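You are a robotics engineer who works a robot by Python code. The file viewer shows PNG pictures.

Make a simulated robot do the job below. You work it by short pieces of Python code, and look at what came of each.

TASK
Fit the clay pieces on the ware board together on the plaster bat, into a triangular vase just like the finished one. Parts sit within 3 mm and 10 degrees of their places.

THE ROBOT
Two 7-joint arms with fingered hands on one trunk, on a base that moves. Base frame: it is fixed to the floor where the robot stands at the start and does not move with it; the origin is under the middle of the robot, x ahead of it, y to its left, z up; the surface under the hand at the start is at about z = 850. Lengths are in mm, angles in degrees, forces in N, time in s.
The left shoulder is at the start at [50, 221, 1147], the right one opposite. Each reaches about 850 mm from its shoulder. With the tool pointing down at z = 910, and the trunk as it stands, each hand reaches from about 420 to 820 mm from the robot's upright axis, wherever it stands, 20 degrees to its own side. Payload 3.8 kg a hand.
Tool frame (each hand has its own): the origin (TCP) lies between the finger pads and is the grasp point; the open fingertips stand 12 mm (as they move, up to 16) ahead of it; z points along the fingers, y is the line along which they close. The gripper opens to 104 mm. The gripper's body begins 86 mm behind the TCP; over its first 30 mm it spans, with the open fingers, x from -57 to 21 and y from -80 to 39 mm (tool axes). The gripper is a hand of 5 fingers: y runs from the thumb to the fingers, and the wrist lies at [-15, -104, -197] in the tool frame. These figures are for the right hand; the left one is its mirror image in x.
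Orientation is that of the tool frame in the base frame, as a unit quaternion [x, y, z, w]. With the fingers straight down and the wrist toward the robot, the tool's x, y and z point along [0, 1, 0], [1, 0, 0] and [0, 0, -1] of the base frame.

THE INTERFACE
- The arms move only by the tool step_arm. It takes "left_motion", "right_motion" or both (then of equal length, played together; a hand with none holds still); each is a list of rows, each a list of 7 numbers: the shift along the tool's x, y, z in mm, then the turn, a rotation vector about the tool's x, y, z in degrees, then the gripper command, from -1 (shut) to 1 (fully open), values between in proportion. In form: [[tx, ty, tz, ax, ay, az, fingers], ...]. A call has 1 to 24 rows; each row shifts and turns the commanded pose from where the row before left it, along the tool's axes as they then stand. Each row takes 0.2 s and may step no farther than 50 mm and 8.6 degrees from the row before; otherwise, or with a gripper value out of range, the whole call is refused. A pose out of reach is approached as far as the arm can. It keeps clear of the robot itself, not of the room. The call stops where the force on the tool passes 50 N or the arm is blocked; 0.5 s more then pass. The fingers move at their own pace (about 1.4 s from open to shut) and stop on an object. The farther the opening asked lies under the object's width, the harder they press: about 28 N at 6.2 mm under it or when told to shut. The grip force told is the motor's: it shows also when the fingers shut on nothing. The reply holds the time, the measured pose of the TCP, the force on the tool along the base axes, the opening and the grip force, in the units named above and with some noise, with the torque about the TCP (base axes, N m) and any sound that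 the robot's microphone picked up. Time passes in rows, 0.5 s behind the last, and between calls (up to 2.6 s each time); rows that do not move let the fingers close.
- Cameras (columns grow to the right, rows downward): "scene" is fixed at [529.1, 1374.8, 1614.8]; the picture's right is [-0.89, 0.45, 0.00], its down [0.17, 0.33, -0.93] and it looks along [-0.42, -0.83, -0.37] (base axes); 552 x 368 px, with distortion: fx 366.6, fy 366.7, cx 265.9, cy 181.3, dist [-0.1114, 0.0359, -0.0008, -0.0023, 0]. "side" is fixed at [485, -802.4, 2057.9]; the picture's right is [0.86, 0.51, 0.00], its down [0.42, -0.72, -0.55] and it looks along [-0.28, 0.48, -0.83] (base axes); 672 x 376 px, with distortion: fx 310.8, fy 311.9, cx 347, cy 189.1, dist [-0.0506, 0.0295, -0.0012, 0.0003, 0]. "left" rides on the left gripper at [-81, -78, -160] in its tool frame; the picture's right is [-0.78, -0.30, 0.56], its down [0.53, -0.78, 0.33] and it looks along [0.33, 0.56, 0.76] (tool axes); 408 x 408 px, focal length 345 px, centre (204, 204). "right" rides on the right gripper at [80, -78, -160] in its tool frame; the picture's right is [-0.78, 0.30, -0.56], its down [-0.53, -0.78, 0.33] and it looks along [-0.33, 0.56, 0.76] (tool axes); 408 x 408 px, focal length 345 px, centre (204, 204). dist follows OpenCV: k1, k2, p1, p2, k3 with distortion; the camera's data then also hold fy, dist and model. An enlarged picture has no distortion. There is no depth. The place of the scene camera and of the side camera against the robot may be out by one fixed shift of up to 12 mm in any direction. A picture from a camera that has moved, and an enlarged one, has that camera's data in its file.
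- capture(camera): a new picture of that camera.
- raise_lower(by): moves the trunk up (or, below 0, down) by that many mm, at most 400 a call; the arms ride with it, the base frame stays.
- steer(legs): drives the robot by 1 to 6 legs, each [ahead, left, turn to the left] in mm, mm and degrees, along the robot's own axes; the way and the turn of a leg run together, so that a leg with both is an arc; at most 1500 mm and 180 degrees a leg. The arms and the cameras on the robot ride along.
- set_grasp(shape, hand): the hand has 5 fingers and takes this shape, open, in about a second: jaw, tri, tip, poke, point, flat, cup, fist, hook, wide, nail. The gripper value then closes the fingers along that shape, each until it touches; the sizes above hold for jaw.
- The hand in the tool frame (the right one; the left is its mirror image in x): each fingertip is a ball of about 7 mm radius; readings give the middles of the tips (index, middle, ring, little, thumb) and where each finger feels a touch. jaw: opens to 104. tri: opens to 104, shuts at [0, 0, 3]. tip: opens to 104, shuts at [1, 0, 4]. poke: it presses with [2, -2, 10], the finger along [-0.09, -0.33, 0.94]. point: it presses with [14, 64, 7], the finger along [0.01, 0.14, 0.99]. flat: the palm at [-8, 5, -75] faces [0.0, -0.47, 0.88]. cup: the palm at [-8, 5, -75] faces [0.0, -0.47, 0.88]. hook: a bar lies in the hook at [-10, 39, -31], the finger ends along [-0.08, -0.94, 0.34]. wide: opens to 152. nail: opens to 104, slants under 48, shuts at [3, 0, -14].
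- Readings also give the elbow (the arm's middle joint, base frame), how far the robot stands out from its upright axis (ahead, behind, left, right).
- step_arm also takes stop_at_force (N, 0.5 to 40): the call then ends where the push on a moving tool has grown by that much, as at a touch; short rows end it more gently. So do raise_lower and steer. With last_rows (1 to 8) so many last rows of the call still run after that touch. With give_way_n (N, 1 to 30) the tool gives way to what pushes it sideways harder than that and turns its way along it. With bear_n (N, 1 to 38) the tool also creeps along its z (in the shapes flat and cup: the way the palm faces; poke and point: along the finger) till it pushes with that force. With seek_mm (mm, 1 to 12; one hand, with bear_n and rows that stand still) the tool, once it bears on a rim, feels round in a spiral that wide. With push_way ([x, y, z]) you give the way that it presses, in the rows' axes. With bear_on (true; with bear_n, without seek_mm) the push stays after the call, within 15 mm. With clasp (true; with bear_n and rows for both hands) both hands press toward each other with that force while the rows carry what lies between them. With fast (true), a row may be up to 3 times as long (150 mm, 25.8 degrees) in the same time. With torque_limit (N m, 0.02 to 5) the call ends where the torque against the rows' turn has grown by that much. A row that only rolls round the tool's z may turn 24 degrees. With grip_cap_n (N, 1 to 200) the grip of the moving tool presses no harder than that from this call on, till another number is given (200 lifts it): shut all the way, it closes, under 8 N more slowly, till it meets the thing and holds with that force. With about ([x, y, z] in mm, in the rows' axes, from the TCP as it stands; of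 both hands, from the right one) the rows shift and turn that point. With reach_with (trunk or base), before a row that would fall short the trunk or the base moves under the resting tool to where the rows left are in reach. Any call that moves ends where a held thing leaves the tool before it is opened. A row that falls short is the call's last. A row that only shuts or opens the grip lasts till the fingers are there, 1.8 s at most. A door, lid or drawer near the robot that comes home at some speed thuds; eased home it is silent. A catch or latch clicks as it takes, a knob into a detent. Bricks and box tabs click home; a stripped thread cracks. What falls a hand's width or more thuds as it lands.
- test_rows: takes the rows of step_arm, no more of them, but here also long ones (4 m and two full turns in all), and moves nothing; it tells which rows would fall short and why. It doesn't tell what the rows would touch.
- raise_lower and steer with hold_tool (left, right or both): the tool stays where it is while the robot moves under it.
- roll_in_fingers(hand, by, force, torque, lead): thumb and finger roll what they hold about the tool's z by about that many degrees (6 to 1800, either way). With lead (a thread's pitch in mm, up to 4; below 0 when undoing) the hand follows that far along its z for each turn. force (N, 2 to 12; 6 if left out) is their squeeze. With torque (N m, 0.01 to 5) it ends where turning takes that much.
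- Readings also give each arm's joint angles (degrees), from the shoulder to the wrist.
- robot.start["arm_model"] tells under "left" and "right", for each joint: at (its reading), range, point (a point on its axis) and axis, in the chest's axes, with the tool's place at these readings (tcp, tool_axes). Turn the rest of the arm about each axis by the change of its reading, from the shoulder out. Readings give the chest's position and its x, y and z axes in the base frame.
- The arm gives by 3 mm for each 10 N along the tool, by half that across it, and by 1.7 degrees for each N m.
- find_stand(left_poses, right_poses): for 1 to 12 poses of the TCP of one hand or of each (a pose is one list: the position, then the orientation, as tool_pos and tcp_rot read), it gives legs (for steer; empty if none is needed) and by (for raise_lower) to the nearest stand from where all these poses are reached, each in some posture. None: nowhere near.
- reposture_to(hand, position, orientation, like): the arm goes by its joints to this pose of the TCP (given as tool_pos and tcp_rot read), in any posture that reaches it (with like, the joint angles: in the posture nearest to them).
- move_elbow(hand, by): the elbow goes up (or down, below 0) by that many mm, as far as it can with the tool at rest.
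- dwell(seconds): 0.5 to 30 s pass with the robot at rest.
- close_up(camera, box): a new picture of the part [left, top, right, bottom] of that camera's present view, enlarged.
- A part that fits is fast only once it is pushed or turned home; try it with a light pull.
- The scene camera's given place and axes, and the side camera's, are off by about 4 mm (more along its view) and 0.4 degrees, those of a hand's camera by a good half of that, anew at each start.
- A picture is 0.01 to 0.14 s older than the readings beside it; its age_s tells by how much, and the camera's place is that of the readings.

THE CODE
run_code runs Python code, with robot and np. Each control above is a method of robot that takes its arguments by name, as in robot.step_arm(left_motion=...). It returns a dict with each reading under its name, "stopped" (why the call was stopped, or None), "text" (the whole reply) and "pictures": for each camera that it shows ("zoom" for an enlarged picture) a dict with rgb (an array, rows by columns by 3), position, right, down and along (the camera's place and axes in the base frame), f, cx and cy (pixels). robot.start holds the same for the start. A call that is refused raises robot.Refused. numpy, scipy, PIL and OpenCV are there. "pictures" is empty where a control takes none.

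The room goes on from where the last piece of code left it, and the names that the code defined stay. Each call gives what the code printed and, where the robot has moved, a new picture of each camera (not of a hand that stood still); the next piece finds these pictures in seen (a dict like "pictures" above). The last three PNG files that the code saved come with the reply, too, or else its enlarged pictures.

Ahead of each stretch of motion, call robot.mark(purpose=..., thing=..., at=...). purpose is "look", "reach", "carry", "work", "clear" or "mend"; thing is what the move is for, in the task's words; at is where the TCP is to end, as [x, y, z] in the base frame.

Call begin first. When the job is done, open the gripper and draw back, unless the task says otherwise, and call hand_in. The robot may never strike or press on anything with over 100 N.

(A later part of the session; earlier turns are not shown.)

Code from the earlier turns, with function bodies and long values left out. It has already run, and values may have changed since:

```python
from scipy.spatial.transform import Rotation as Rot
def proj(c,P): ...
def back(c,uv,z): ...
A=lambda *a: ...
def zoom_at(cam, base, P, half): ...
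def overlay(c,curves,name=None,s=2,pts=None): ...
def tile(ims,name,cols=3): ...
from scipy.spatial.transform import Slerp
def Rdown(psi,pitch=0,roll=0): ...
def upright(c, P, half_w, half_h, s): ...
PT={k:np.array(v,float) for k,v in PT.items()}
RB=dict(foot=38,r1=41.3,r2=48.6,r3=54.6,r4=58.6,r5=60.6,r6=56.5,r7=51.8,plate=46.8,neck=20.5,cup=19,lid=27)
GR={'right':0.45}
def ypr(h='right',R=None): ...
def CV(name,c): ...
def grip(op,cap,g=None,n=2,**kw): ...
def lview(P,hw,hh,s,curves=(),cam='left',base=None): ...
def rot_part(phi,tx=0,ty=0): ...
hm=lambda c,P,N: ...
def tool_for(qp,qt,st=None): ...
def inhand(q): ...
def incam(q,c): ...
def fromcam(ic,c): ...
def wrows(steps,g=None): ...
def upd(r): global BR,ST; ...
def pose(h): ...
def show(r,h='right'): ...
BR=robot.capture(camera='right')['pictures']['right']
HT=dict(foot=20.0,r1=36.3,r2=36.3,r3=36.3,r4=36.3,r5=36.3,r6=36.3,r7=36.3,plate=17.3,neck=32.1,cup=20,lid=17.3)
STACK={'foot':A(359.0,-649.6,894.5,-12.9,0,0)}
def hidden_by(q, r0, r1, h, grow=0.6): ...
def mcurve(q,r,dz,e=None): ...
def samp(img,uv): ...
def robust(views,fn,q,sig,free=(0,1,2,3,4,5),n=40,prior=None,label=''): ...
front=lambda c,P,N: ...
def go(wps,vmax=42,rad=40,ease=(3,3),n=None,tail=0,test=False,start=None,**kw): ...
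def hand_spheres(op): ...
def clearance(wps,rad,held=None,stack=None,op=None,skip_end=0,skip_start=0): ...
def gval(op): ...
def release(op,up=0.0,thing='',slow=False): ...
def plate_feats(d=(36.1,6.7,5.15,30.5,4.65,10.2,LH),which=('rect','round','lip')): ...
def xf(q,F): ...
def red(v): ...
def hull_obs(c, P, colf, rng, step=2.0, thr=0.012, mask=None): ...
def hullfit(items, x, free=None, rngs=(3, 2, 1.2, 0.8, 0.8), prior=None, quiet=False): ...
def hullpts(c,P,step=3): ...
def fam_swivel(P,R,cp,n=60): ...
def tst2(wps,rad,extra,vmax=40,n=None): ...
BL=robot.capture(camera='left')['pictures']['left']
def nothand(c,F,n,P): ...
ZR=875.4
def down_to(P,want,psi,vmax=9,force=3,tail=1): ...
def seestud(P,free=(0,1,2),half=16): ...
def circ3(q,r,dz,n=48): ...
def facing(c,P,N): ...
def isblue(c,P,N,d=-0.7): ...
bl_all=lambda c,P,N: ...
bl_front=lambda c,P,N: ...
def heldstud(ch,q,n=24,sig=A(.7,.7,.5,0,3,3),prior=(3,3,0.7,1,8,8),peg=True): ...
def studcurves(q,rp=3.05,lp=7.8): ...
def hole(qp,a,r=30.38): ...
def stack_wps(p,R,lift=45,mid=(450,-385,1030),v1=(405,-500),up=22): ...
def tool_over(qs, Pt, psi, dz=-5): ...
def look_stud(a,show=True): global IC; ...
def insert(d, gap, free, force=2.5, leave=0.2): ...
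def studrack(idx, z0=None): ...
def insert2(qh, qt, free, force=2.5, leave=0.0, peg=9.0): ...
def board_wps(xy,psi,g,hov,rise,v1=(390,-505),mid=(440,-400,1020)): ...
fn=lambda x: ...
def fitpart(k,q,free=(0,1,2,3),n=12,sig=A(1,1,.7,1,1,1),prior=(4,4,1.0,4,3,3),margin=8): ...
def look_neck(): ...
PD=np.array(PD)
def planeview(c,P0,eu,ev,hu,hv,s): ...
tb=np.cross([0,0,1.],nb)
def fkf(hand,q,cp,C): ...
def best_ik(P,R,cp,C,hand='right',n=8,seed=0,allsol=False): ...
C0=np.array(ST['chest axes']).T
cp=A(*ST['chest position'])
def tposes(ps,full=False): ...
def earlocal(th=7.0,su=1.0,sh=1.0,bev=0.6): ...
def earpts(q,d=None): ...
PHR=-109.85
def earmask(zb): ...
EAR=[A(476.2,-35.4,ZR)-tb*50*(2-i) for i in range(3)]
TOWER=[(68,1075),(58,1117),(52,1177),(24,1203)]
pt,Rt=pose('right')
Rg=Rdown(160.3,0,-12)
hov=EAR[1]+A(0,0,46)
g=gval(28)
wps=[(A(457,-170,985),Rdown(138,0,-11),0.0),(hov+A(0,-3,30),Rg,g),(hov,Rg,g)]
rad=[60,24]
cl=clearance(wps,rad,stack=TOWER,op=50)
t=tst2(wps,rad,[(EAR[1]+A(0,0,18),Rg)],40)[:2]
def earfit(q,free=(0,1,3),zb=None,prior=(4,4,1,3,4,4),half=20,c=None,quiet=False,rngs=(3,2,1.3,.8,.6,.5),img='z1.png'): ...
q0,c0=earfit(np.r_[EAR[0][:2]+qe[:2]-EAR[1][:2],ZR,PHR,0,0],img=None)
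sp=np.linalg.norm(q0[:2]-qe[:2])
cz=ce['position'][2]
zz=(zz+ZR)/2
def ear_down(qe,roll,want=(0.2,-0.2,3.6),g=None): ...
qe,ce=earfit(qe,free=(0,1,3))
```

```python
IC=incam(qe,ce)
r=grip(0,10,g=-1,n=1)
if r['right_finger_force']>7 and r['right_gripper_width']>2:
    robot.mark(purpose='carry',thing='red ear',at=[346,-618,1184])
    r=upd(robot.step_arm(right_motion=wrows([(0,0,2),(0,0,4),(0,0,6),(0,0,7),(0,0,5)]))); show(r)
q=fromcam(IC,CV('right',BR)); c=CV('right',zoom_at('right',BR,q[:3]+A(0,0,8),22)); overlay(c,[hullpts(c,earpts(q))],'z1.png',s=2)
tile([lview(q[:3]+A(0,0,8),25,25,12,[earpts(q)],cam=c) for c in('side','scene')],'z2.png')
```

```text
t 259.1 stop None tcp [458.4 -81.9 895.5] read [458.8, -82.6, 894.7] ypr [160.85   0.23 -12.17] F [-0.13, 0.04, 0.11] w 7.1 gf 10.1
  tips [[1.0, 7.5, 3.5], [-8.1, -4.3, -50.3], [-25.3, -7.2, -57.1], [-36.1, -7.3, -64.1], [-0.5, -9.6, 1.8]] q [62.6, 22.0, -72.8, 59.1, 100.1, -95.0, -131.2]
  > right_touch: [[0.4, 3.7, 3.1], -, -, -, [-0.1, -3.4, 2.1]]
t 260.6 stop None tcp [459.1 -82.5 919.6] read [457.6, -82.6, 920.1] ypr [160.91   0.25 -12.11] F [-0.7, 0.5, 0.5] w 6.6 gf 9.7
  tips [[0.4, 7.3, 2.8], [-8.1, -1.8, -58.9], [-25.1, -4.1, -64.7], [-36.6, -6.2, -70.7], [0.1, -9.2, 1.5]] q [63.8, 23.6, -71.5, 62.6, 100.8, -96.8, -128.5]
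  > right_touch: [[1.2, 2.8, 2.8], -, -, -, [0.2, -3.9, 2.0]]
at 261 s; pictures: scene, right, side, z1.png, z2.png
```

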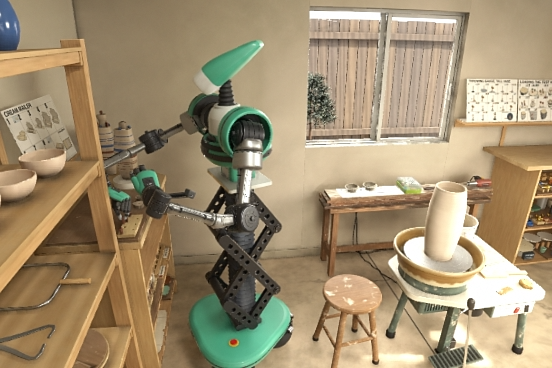

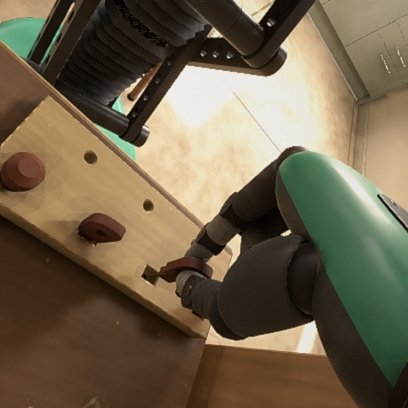

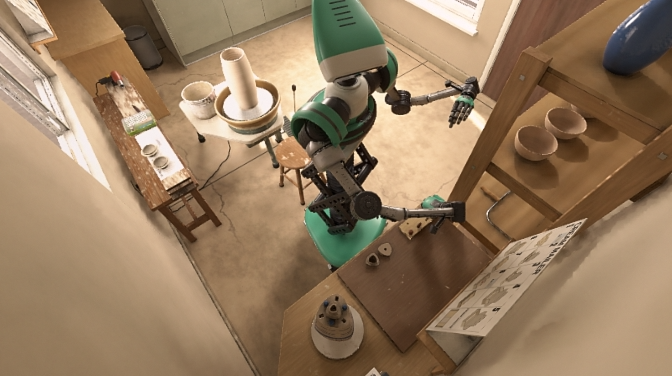

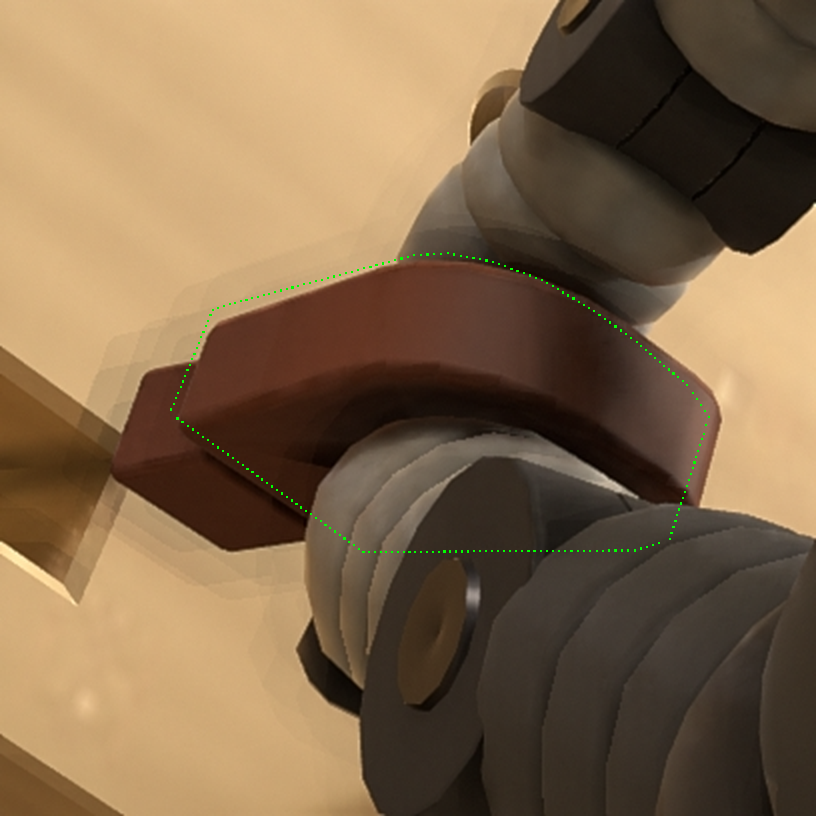

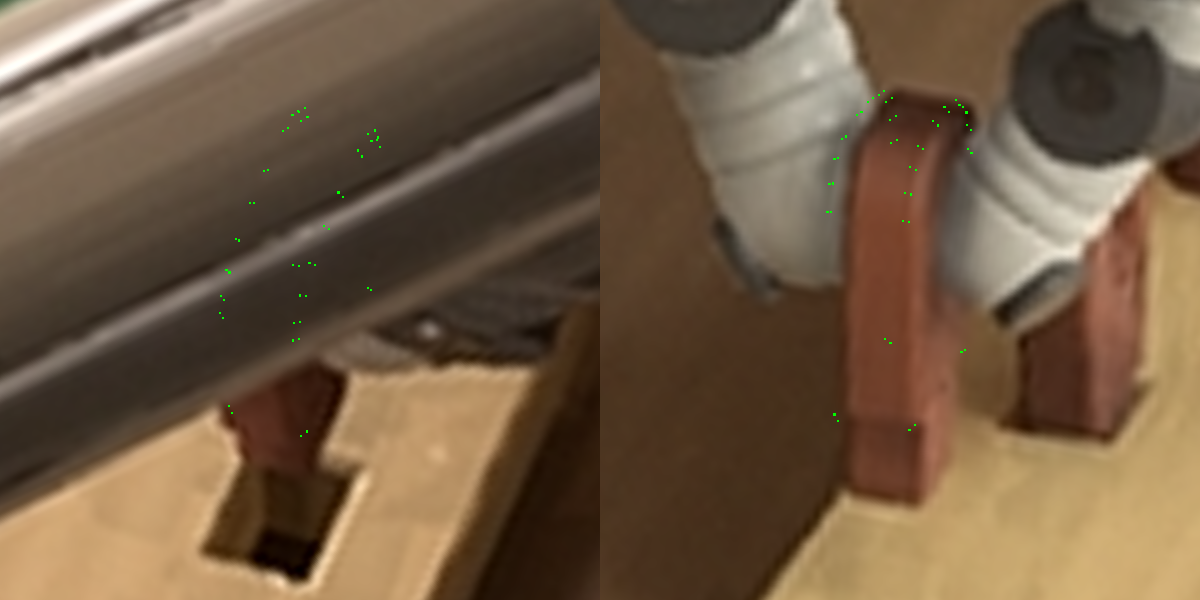

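```python
PG=(5.0,3.45,9.0)
def pegpts(q,d=None):
    a,b,l=PG if d is None else d; L=np.array([(sx*a,sy*b,z) for sx in(1,-1) for sy in(1,-1) for z in(0,-l)],float); return L@rot_part(*q[3:6]).T+q[:3]
def heldmask(c,F,n,P):
    vi=samp(c['rgb'],F-3*n); vo=samp(c['rgb'],F+4*n); return nothand(c,F,n,P)&(red(vi)>0.17)&(red(vi)-red(vo)>0.05)
def heldmask2(c,F,n,P):
    vi=samp(c['rgb'],F-3*n); vo=samp(c['rgb'],F+4*n); return (red(vi)>0.17)&(red(vi)-red(vo)>0.07)
def heldear(q,c=None,prior=(3,3,0.8,4,5,5),n=6,pegfree=False):
    c=c or CV('right',zoom_at('right',BR,q[:3]+A(0,0,8),22)); rng=np.random.default_rng(0); best=None
    for i in range(n):
        x=np.r_[q+(rng.normal(size=6)*A(.5,.5,.1,1.5,2,2) if i else 0),PG]
        x,sc=hullfit([(c,lambda x:earpts(x[:6]),red,0.15,heldmask2),(c,lambda x:pegpts(x[:6],x[6:]),red,0.15,heldmask2)],x,free=range(9 if pegfree else 6),rngs=(1.8,1.2,.8,.6,.5),prior=tuple(prior)+(.4,.2,.6),quiet=True)
        if best is None or sc>best[1]: best=(x,sc)
    q=best[0][:6]; print('held ear',best[0].round(2),'score',round(best[1]),'in tool',inhand(q)[0]); return q,c
qe,ce=heldear(q,pegfree=True); overlay(ce,[hullpts(ce,earpts(qe)),hullpts(ce,pegpts(qe))],'z1.png',s=2); IC=incam(qe,ce)
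def slot(qp,a): return np.r_[hole(qp,a,35.89),qp[3]+a,0,0]
qt=slot(STACK['plate'],120); print(qt)
p,R=tool_for(qe,qt+A(0,0,16,0,0,0)); print(p,ypr(R=R))
```

```text
held ear [ 462.26  -89.39  907.05 -105.96   -5.38   -3.      4.53    3.02    5.82] score 178 in tool [ 7.94 -5.19 11.14]
[ 345.76 -618.59 1164.7   109.6     0.      0.  ]
[ 351.08 -621.72 1193.97] [ 15.97  -4.4  -16.19]
at 261 s; pictures: z1.png
```

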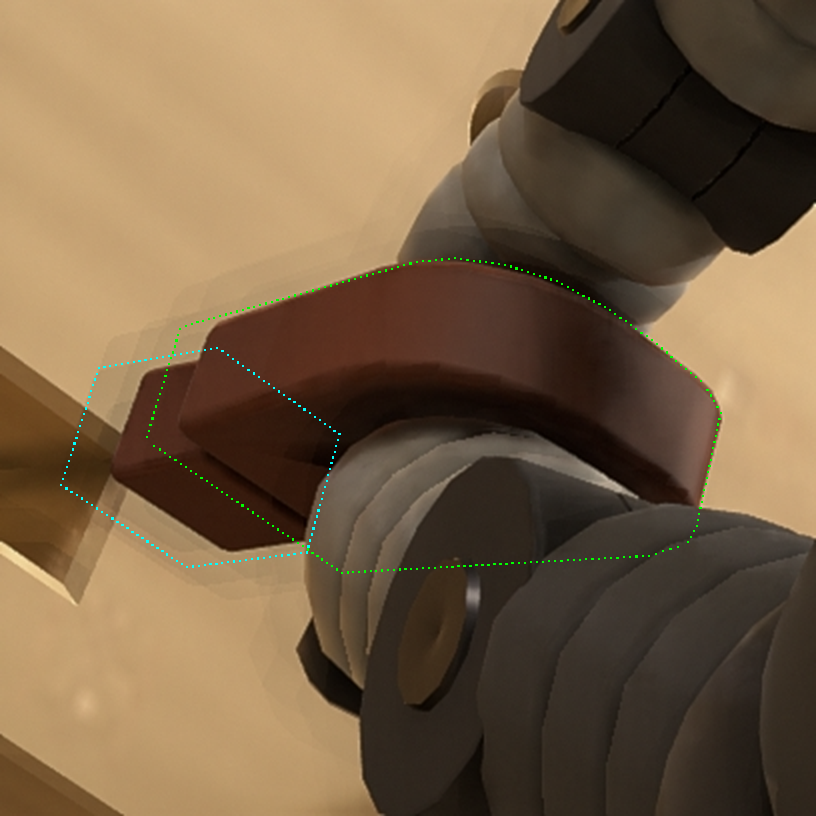

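```python
def hullfit(items,x,free=None,rngs=(3,2,1.2,.8,.8),prior=None,quiet=False):
    x=np.array(x,float); x0=x.copy(); free=list(range(len(x)) if free is None else free)
    for rng in rngs:
        ob=[hull_obs(c,fn(x),cf,rng,mask=mk) for c,fn,cf,sg,mk in items]
        def res(z):
            out=[]
            for (c,fn,cf,sg,mk),(ia,ib,f,F,n) in zip(items,ob):
                P=fn(z); X=proj(c,P[ia]*(1-f[:,None])+P[ib]*f[:,None]) if len(ia) else F
                out.append(((X-F)*n).sum(1)*np.linalg.norm(P.mean(0)-c['position'])/c['f']/max(sg,rng/5))
            return out
        r0=np.concatenate(res(x)); J=np.stack([(np.concatenate(res(x+1e-3*np.eye(len(x))[j]))-r0)/1e-3 for j in free],1); dx=np.zeros(len(free))
        for it in range(8):
            r=r0+J@dx; W=0.06/(1+r**2); H=J.T@(J*W[:,None])+1e-3*np.eye(len(free)); b=J.T@(W*r)
            if prior is not None: pw=1/np.array(prior,float)[free]**2; H+=np.diag(pw); b+=pw*(x[free]+dx-x0[free])
            dx-=np.linalg.solve(H,b)
        x[free]+=dx
    ps=res(x); sdv=np.sqrt(np.diag(np.linalg.inv(H)))
    if not quiet: print('fit',x.round(2),'+-',sdv.round(2),[(len(p),int((np.abs(p)<2).sum())) for p in ps])
    return x,sum(np.exp(-(p/1.6)**2).sum() for p in ps)
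q=fromcam(incam(q,c),c); PG=(5.0,3.3,7.5)
x,sc=hullfit([(ce,lambda x:earpts(x[:6]),red,0.15,heldmask2),(ce,lambda x:pegpts(x[:6],x[6:]),red,0.15,heldmask2)],np.r_[q,PG],rngs=(1.8,1.2,.8,.6,.5),prior=(3,3,0.4,3,4,4,.5,.3,1))
qe=x[:6]; overlay(ce,[hullpts(ce,earpts(qe)),hullpts(ce,pegpts(qe,x[6:]))],'z1.png',s=2); print(q,inhand(qe)[0])
```

```text
fit [ 460.34  -82.56  900.21 -107.41   -1.99   -2.78    4.71    3.21    7.92] +- [0.16 0.44 0.39 1.54 1.26 0.62 0.16 0.12 0.52] [(95, 82), (104, 97)]
[ 459.39  -82.07  900.23 -109.15   -0.07   -0.02] [ 3.69 -1.11 19.03]
at 261 s; pictures: z1.png
```

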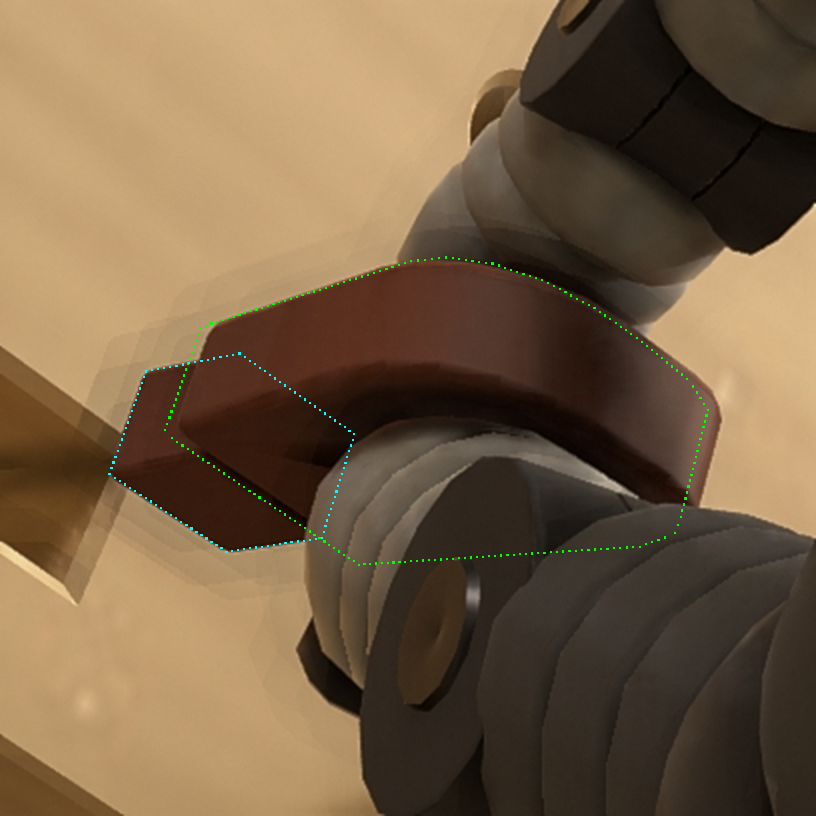

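```python
def earcol(v): return red(v)-0.3*np.log(v[...,1].clip(0)+10)
def heldmask2(c,F,n,P):
    vi=samp(c['rgb'],F-3*n); vo=samp(c['rgb'],F+4*n); return (red(vi)>0.11)&(earcol(vi)-earcol(vo)>0.12)
def heldear(q,c=None,prior=(3,3,0.5,3,4,4),n=6,pegfree=False,peg=True):
    c=c or CV('right',zoom_at('right',BR,q[:3]+A(0,0,8),22)); rng=np.random.default_rng(0); best=None
    for i in range(n):
        x=np.r_[q+(rng.normal(size=6)*A(.5,.5,.1,1.,1,1) if i else 0),PG]
        x,sc=hullfit([(c,lambda x:earpts(x[:6]),earcol,0.15,heldmask2)]+([(c,lambda x:pegpts(x[:6],x[6:]),earcol,0.15,heldmask2)] if peg else []),x,free=range(9 if pegfree else 6),rngs=(1.8,1.2,.8,.6,.5),prior=tuple(prior)+(.4,.2,.8),quiet=True)
        if best is None or sc>best[1]: best=(x,sc)
    q=best[0][:6]; print('held ear',best[0].round(2),'score',round(best[1]),'in tool',inhand(q)[0]); return q,c,best[0][6:]
PG=(4.9,3.25,8.5)
qe,ce,pg=heldear(q,ce,pegfree=True); overlay(ce,[hullpts(ce,earpts(qe)),hullpts(ce,pegpts(qe,pg))],'z1.png',s=2); IC=incam(qe,ce)
p,R=tool_for(qe,qt+A(0,0,16,0,0,0)); print(p,ypr(R=R))
```

```text
held ear [ 460.28  -82.31  900.37 -109.06   -4.58   -3.28    4.66    3.18    8.24] score 224 in tool [ 3.44 -0.98 18.92]
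[ 344.74 -617.15 1199.87] [ 19.07  -4.4  -15.34]
at 261 s; pictures: z1.png
```

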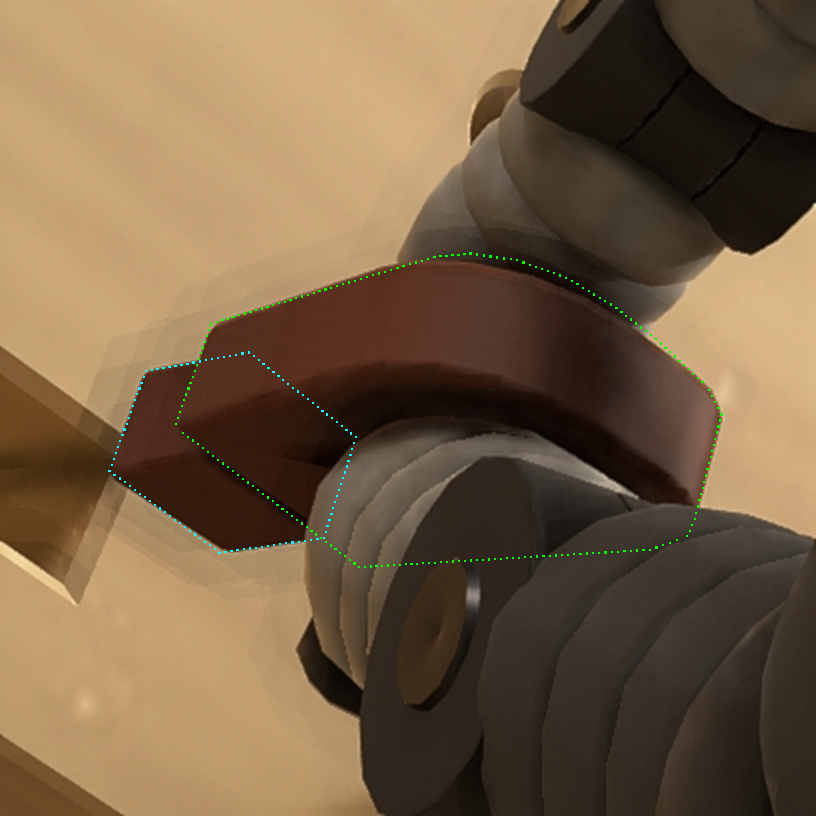

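```python
PG=(4.75,3.2,8.4); qe[4:6]=(-2.2,-2.4); qe[:2]+=A(-0.1,-0.25); IC=incam(qe,ce)
out=A(np.cos(np.radians(qt[3])),np.sin(np.radians(qt[3])),0)
p,R=tool_for(qe,qt+np.r_[out*3+A(0,0,17),0,0,0]); print(p,ypr(R=R))
pt,Rt=pose('right'); g=GR['right']; sl=Slerp([0,1],Rot.from_matrix([Rt,R]))
wps=[(pt+A(0,-4,34),sl(0.02).as_matrix(),g),(A(448,-370,1060),sl(0.48).as_matrix(),g),(A(385,-500,p[2]+18),sl(0.84).as_matrix(),g),(p+A(0,3,16),R,g),(p,R,g)]; rad=[25,100,50,16]
cl=clearance(wps,rad,stack=TOWER,op=10); t=tst2(wps,rad,[(p-A(0,0,17),R)],44)[:2]; print(cl,t)
```

```text
[ 344.54 -615.02 1200.93] [ 19.25  -2.77 -13.4 ]
{'shelf': 111, 'post': 46, 'rail': 58, 'model': 173, 'stack': -5} (22, 'every row is in reach')
at 261 s; pictures: scene, side
```

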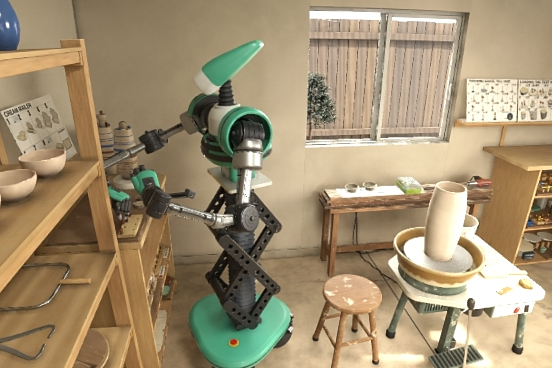

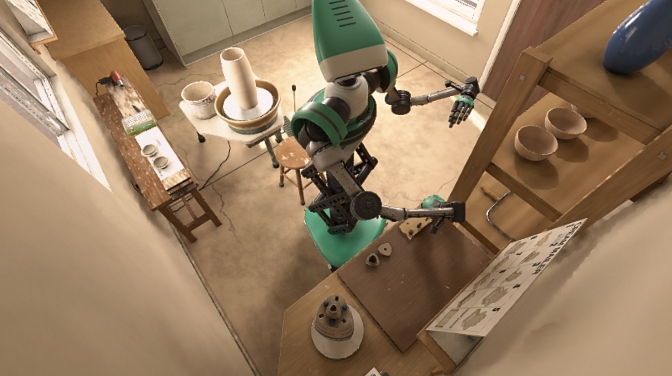

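```python
_hs=hand_spheres; SHAPE='tip'
def hand_spheres(op):
    S=_hs(op)
    if SHAPE=='tip':
        y=op/2+7; S=np.vstack([A(0,y,3,8),A(2,y+9,-12,10),A(4,y+12,-42,11),A(-9,12,-32,10),A(-9,28,-45,11),A(-26,10,-38,10),A(-26,26,-50,11),A(-38,6,-45,10),S[10:]])
    return S
TOWER=[(68,1075),(58,1117),(52,1165),(38,1177),(22,1197),(14,1203)]
cl=clearance(wps,rad,stack=TOWER,op=7); print(cl)
def look_ear(a,pegfree=False,peg=True):
    q=fromcam(IC,CV('right',BR)); q,c1,pg=heldear(q,prior=(2,2,0.6,2,3,3),pegfree=pegfree,peg=peg)
    qp,c2=plate_now(q)
    qt=slot(qp,a); Rs=rot_part(*qt[3:6]); tip=q[:3]+rot_part(*q[3:6])@A(0,0,-8)
    print('slot',qt[:4],'peg tip - slot',tip-qt[:3],'(radial,tang)',((tip-qt[:3])@Rs)[:2],'base - slot',q[:3]-qt[:3],'dyaw',(q[3]-qt[3]+180)%360-180)
    F=plate_feats(tuple(PD),('rect',)); cv=[hullpts(c1,earpts(q)),hullpts(c1,pegpts(q,pg)),xf(qp,F)[0]]
    tile([overlay(c2,[xf(qp,F)[0],mcurve(qp,45.5,0)[0]]+[circ3(np.r_[hole(qp,b),0,0,0],4.12,11.6)[0] for b in(60,180,300)]+[mcurve(np.r_[qp[:2],qp[2]+31.8,STACK['neck'][3],0,0],8.66,6.54)[0]],s=2),overlay(c1,cv,s=2)],'z1.png')
    zl=CV('left',zoom_at('left',BL,STACK['plate'][:3]+A(0,0,18),55)); u=upright(zl,STACK['plate'][:3]+A(0,0,20),56,30,13)
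    overlay(u,[hullpts(u,earpts(q)),hullpts(u,pegpts(q,pg)),mcurve(qp,45.5,0)[0]]+[circ3(np.r_[hole(qp,b),0,0,0],6.5,8.9)[0] for b in(60,180,300)],'z2.png',s=1)
    return q,qp,c1,zl
def plate_now(q=None):
    c2=CV('right',zoom_at('right',BR,mcurve(STACK['plate'],42,0)[0],6)); s0=STACK['plate']; nk=np.r_[s0[:2],s0[2]+31.8,STACK['neck'][3],0,0]
    hid=hidden_by(nk,RB['neck']+1.5,PT['neck'][4]+1.5,HT['neck']); F=plate_feats(tuple(PD),('rect',))
    def fn(qp): return [xf(qp,F),mcurve(qp,45.6,0)]+[circ3(np.r_[hole(qp,b),0,0,0],6.53,0) for b in(60,180,300)]+[mcurve(np.r_[qp[:2],qp[2]+31.8,STACK['neck'][3],0,0],8.66,6.54),mcurve(np.r_[qp[:2],qp[2],STACK['neck'][3],0,0],20.69,0)]
    P0=fn(s0); ms=[hid(c2,*P0[i]) for i in range(5)]
    notred=lambda c,P,N: (red(samp(c['rgb'],proj(c,P+1.2*N)))<0.17)
    sp=[(0,0,lambda c,P,N:hm(c,P,N)&ms[0]&notred(c,P,N)),(1,0,lambda c,P,N:hm(c,P,N)&ms[1]&notred(c,P,-N))]+[(i,0,lambda c,P,N,i=i:bl_front(c,P,N)&ms[i]) for i in(2,3,4)]
    qp=robust([(c2,sp,0.12),(c2,[(5,1,hm),(6,0,lambda c,P,N:front(c,P,N)&notred(c,P,N))],0.3)],fn,s0,A(2,2,1.2,1,0,0),n=24,free=(0,1,2,3),prior=(5,5,1.5,0.5,1,1),label='plate'); return qp,c2
if min(cl.values())>5:
    r=go(wps,vmax=44,rad=rad,tail=2)
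    qe,qp,c1,zl=look_ear(120)
```

```text
{'shelf': 111, 'post': 54, 'rail': 58, 'model': 184, 'stack': 8}
t 265.5 stop None tcp [ 344.  -615.  1199.3] read [343.7, -614.5, 1199.6] ypr [ 19.5   -2.84 -13.34] F [-0.04, -0.46, -0.22] w 6.6 gf 9.7
  tips [[0.4, 7.3, 2.8], [-8.1, -1.8, -58.9], [-25.1, -4.1, -64.7], [-36.6, -6.2, -70.7], [0.1, -9.2, 1.5]] q [58.4, 118.7, -55.2, 93.9, 124.1, -55.8, -48.7]
  > right_touch: [[1.3, 2.8, 3.2], -, -, -, [-0.3, -4.9, 2.2]]
held ear [ 343.92 -616.06 1180.37  111.96    0.68    1.66    4.75    3.2     8.4 ] score 182 in tool [ 3.37 -1.4  18.57]
plate [ 358.1  -651.97 1164.1   -10.44    0.      0.  ] +- [0.13 0.13 0.2  0.11] score 109 [(55, 30), (83, 68), (0, 0), (2, 0), (0, 0), (0, 0), (32, 32)] found 33 x
slot [ 346.09 -618.16 1164.1   109.56] peg tip - slot [-2.4   2.19  8.27] (radial,tang) [2.87 1.53] base - slot [-2.17  2.09 16.27] dyaw 2.4057472242942595
at 266 s; pictures: scene, right, side, z1.png, z2.png
```

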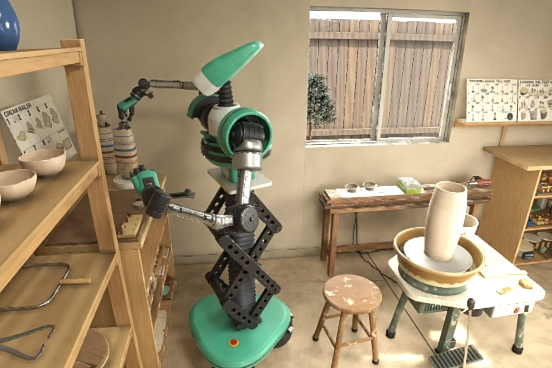

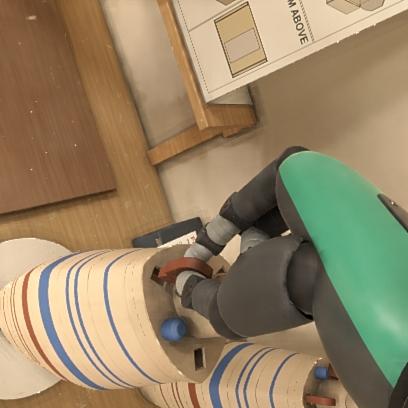

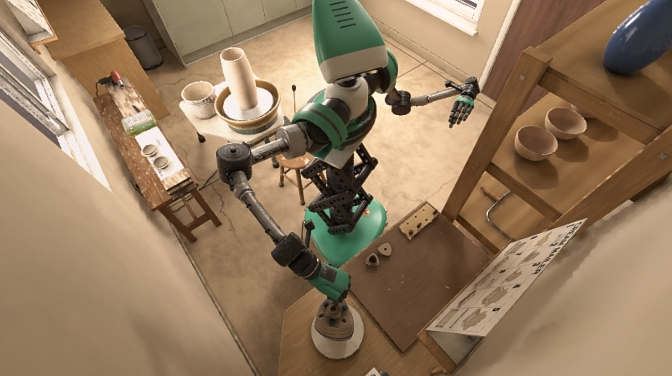

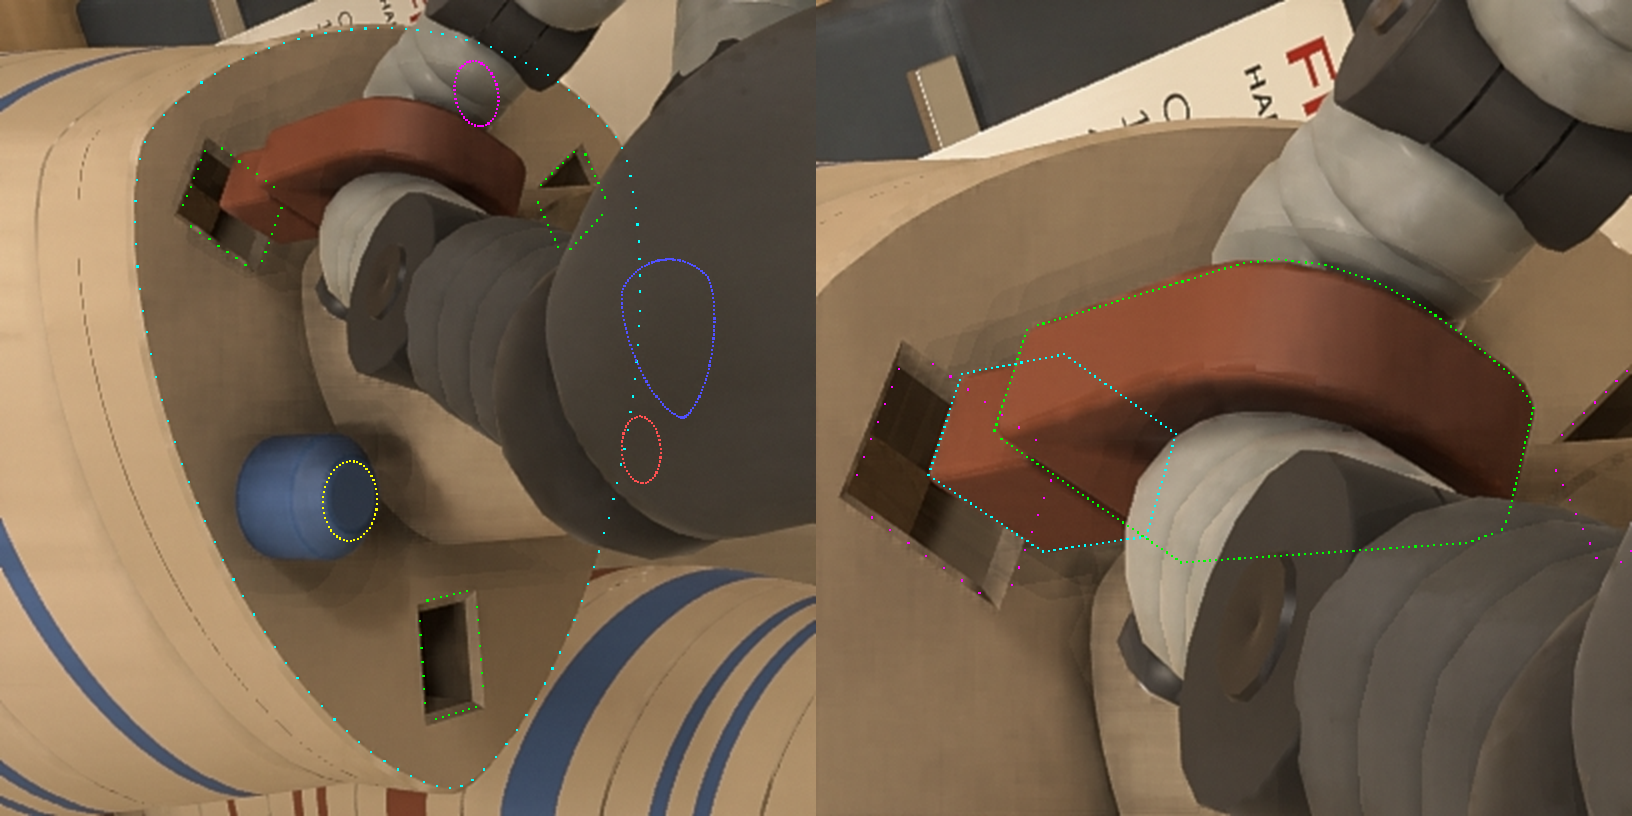

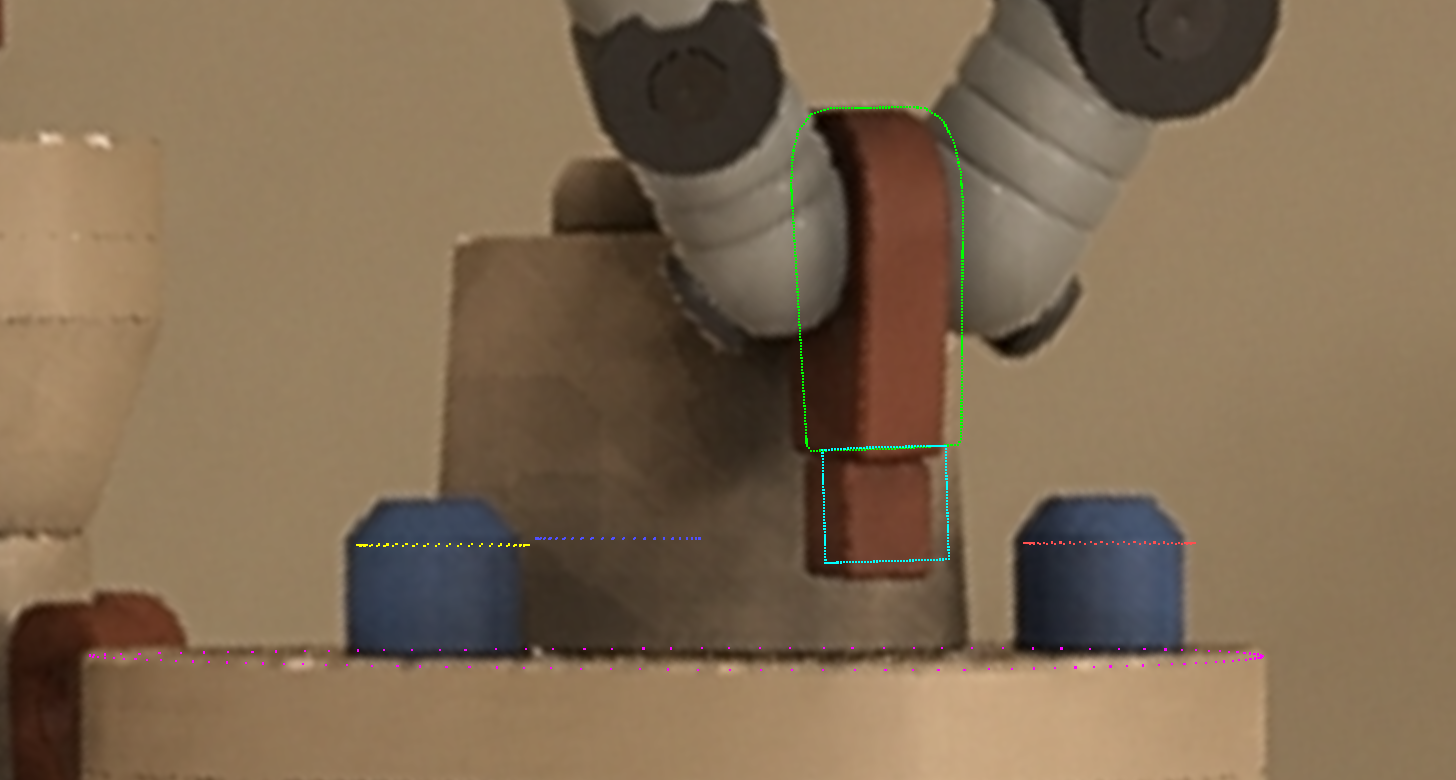

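```python
qt=slot(qp,120); PG=(4.8,3.3,8.9)
qh=A(qt[0]-1.45*0.75,qt[1]+1.6*0.75,qt[2]+15.3,qt[3]+1.2,0.3,0.5)
qe2=qe.copy(); qe2[:3]+=A(0.75,-0.5,-0.95); IC=incam(qe2,c1)
r=insert2(qh,qt,6.1,leave=0.0)
qe,qp,c1,zl=look_ear(120,peg=False)
```

```text
t 267.8 stop None tcp [ 347.7 -616.8 1185.6] read [345.9, -615.7, 1186.3] ypr [ 18.17  -3.16 -13.65] F [0.1, -0.5, 1.0] w 4.9 gf 10.3
  tips [[0.5, 6.9, 3.9], [-8.1, -1.8, -58.9], [-25.0, -4.3, -64.8], [-36.6, -6.2, -70.7], [1.0, -10.3, 2.3]] q [58.5, 119.0, -57.7, 95.3, 123.5, -52.4, -47.8]
  > right_touch: [[0.6, 3.6, 3.6], -, -, -, [1.2, -4.1, 2.7]]
held ear [ 347.91 -617.83 1165.83  111.6    -0.87    0.87    4.8     3.3     8.9 ] score 121 in tool [ 3.64 -1.24 19.4 ]
plate [ 359.65 -652.77 1163.7   -10.33    0.      0.  ] +- [0.14 0.13 0.21 0.12] score 101 [(46, 25), (71, 63), (0, 0), (9, 4), (0, 0), (0, 0), (27, 27)] found 33 x
slot [ 347.57 -618.98 1163.7   109.67] peg tip - slot [ 0.21  1.02 -5.86] (radial,tang) [ 0.89 -0.54] base - slot [0.33 1.15 2.13] dyaw 1.93056254624139
at 268 s; pictures: scene, right, side, z1.png, z2.png
```

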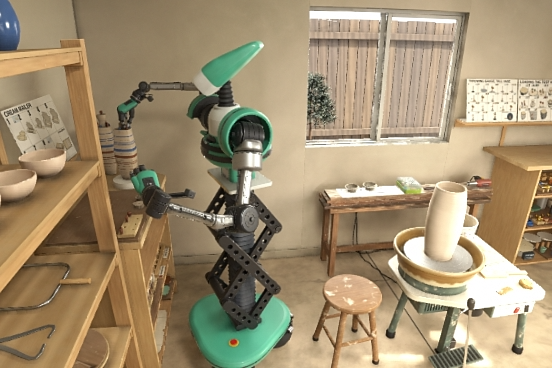

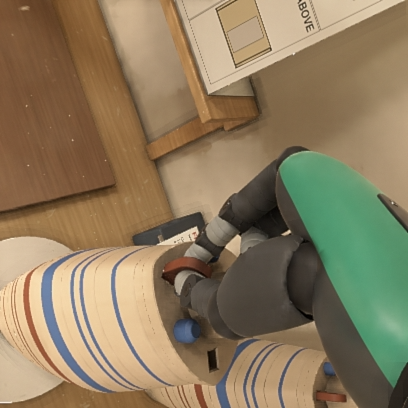

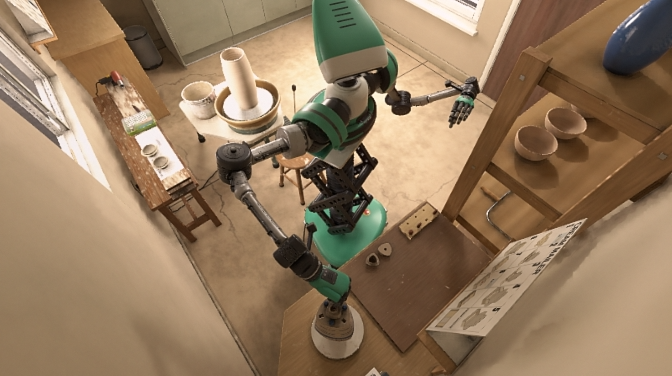

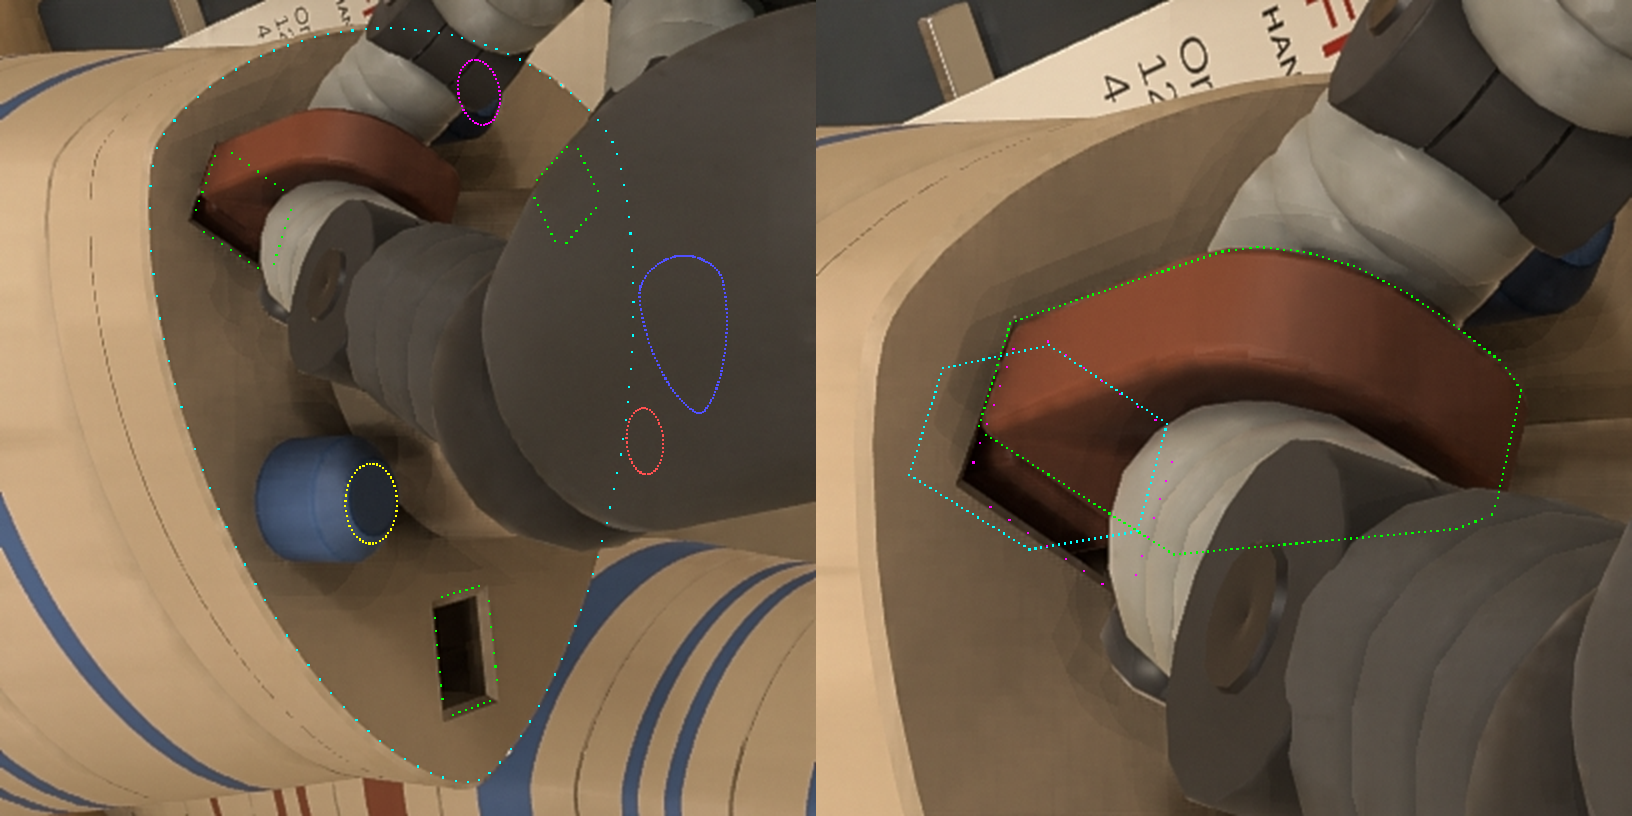

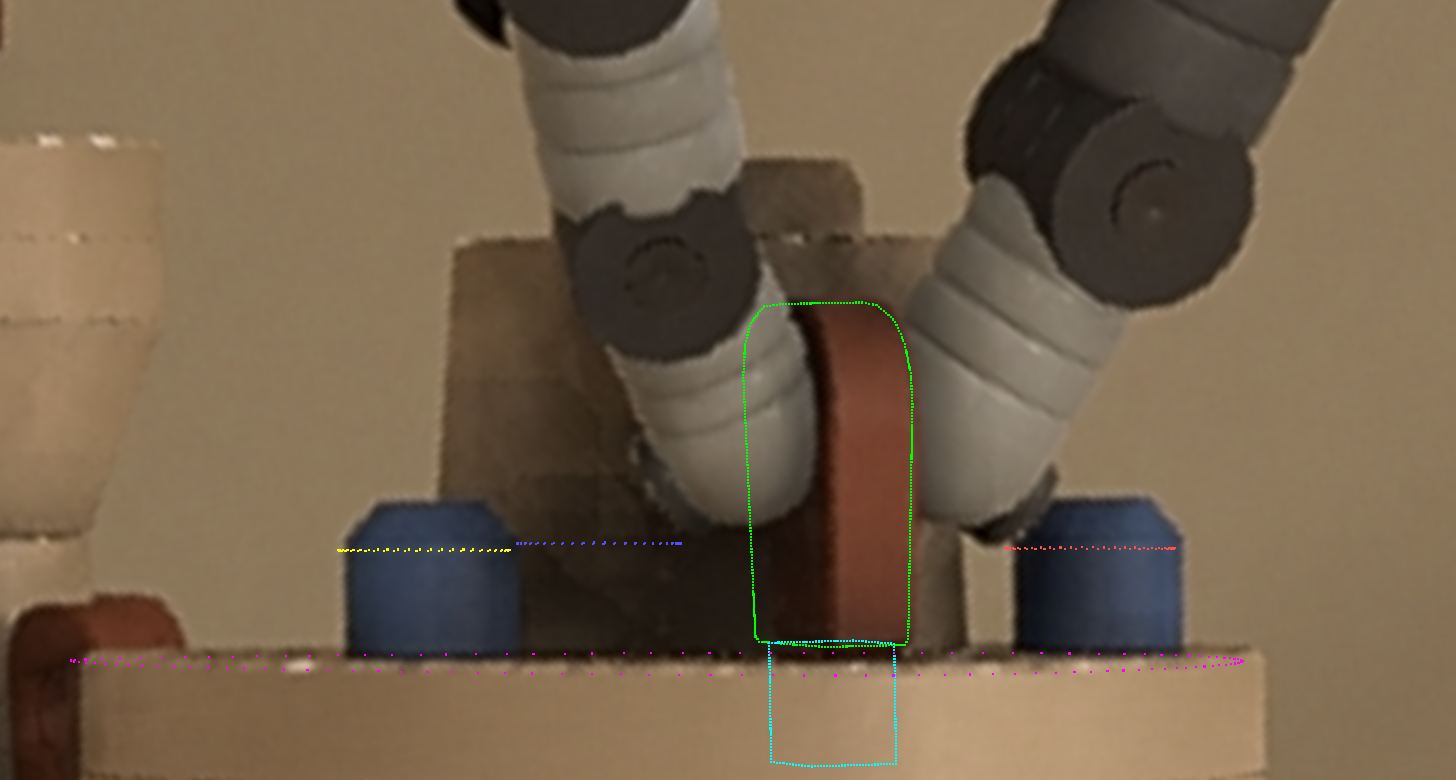

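```python
r=release(19,-1.0,'red ear')
lview(STACK['plate'][:3]+A(0,0,20),56,30,13).save('z2.png')
for ro in(0,-8): print(ro,best_ik(A(393,-659,1184),Rdown(-100.4,0,ro),cp,C0,n=10,allsol=True)[:3])
TOWER=[(68,1075),(58,1117),(52,1165),(46,1191),(22,1197),(14,1203)]
pt,Rt=pose('right'); g=gval(26); Rg=Rdown(160.6,0,0); hov=EAR[0]+A(-0.5,0.7,46); sl=Slerp([0,1],Rot.from_matrix([Rt,Rg]))
wps=[(pt+A(0,0,38),Rt,GR['right']),(A(385,-500,1218),sl(0.17).as_matrix(),g),(A(445,-390,1040),sl(0.5).as_matrix(),g),(hov+A(0,-6,34),sl(0.985).as_matrix(),g),(hov,Rg,g)]; rad=[14,50,100,24]
print(clearance(wps,rad,stack=TOWER,op=24),tst2(wps,rad,[(EAR[0]+A(0,0,18),Rg)],45)[:2])
```

```text
t 269.5 stop None tcp [ 347.7 -616.8 1185.3] read [345.9, -615.7, 1186.0] ypr [ 18.17  -3.17 -13.66] F [-0.2, 0.7, -0.3] w 19.9 gf 0.0
  tips [[0.2, 15.9, 4.5], [-9.0, -4.3, -48.5], [-25.1, -8.4, -57.6], [-35.2, -7.7, -61.5], [0.3, -17.7, 2.1]] q [58.5, 119.0, -57.7, 95.3, 123.5, -52.4, -47.8]
0 [(22.8, array([-13., 124.,  -6.,  80., -90.,  79., -83.])), (22.3, array([  92.,   -1.,   76.,   80., -102.,  -69.,   22.])), (20.8, array([ 108.,   -2.,   93.,   80., -122.,  -57.,   27.]))]
-8 [(24.8, array([  94.,    2.,   77.,   72., -111.,  -72.,   25.])), (23.8, array([ 107.,    1.,   93.,   72., -131.,  -63.,   31.])), (15.2, array([  89.,    3.,   71.,   72.,   76.,   77., -157.]))]
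{'shelf': 100, 'post': 71, 'rail': 66, 'model': 181, 'stack': -16} (22, 'every row is in reach')
at 269 s; pictures: scene, right, side, z2.png
```

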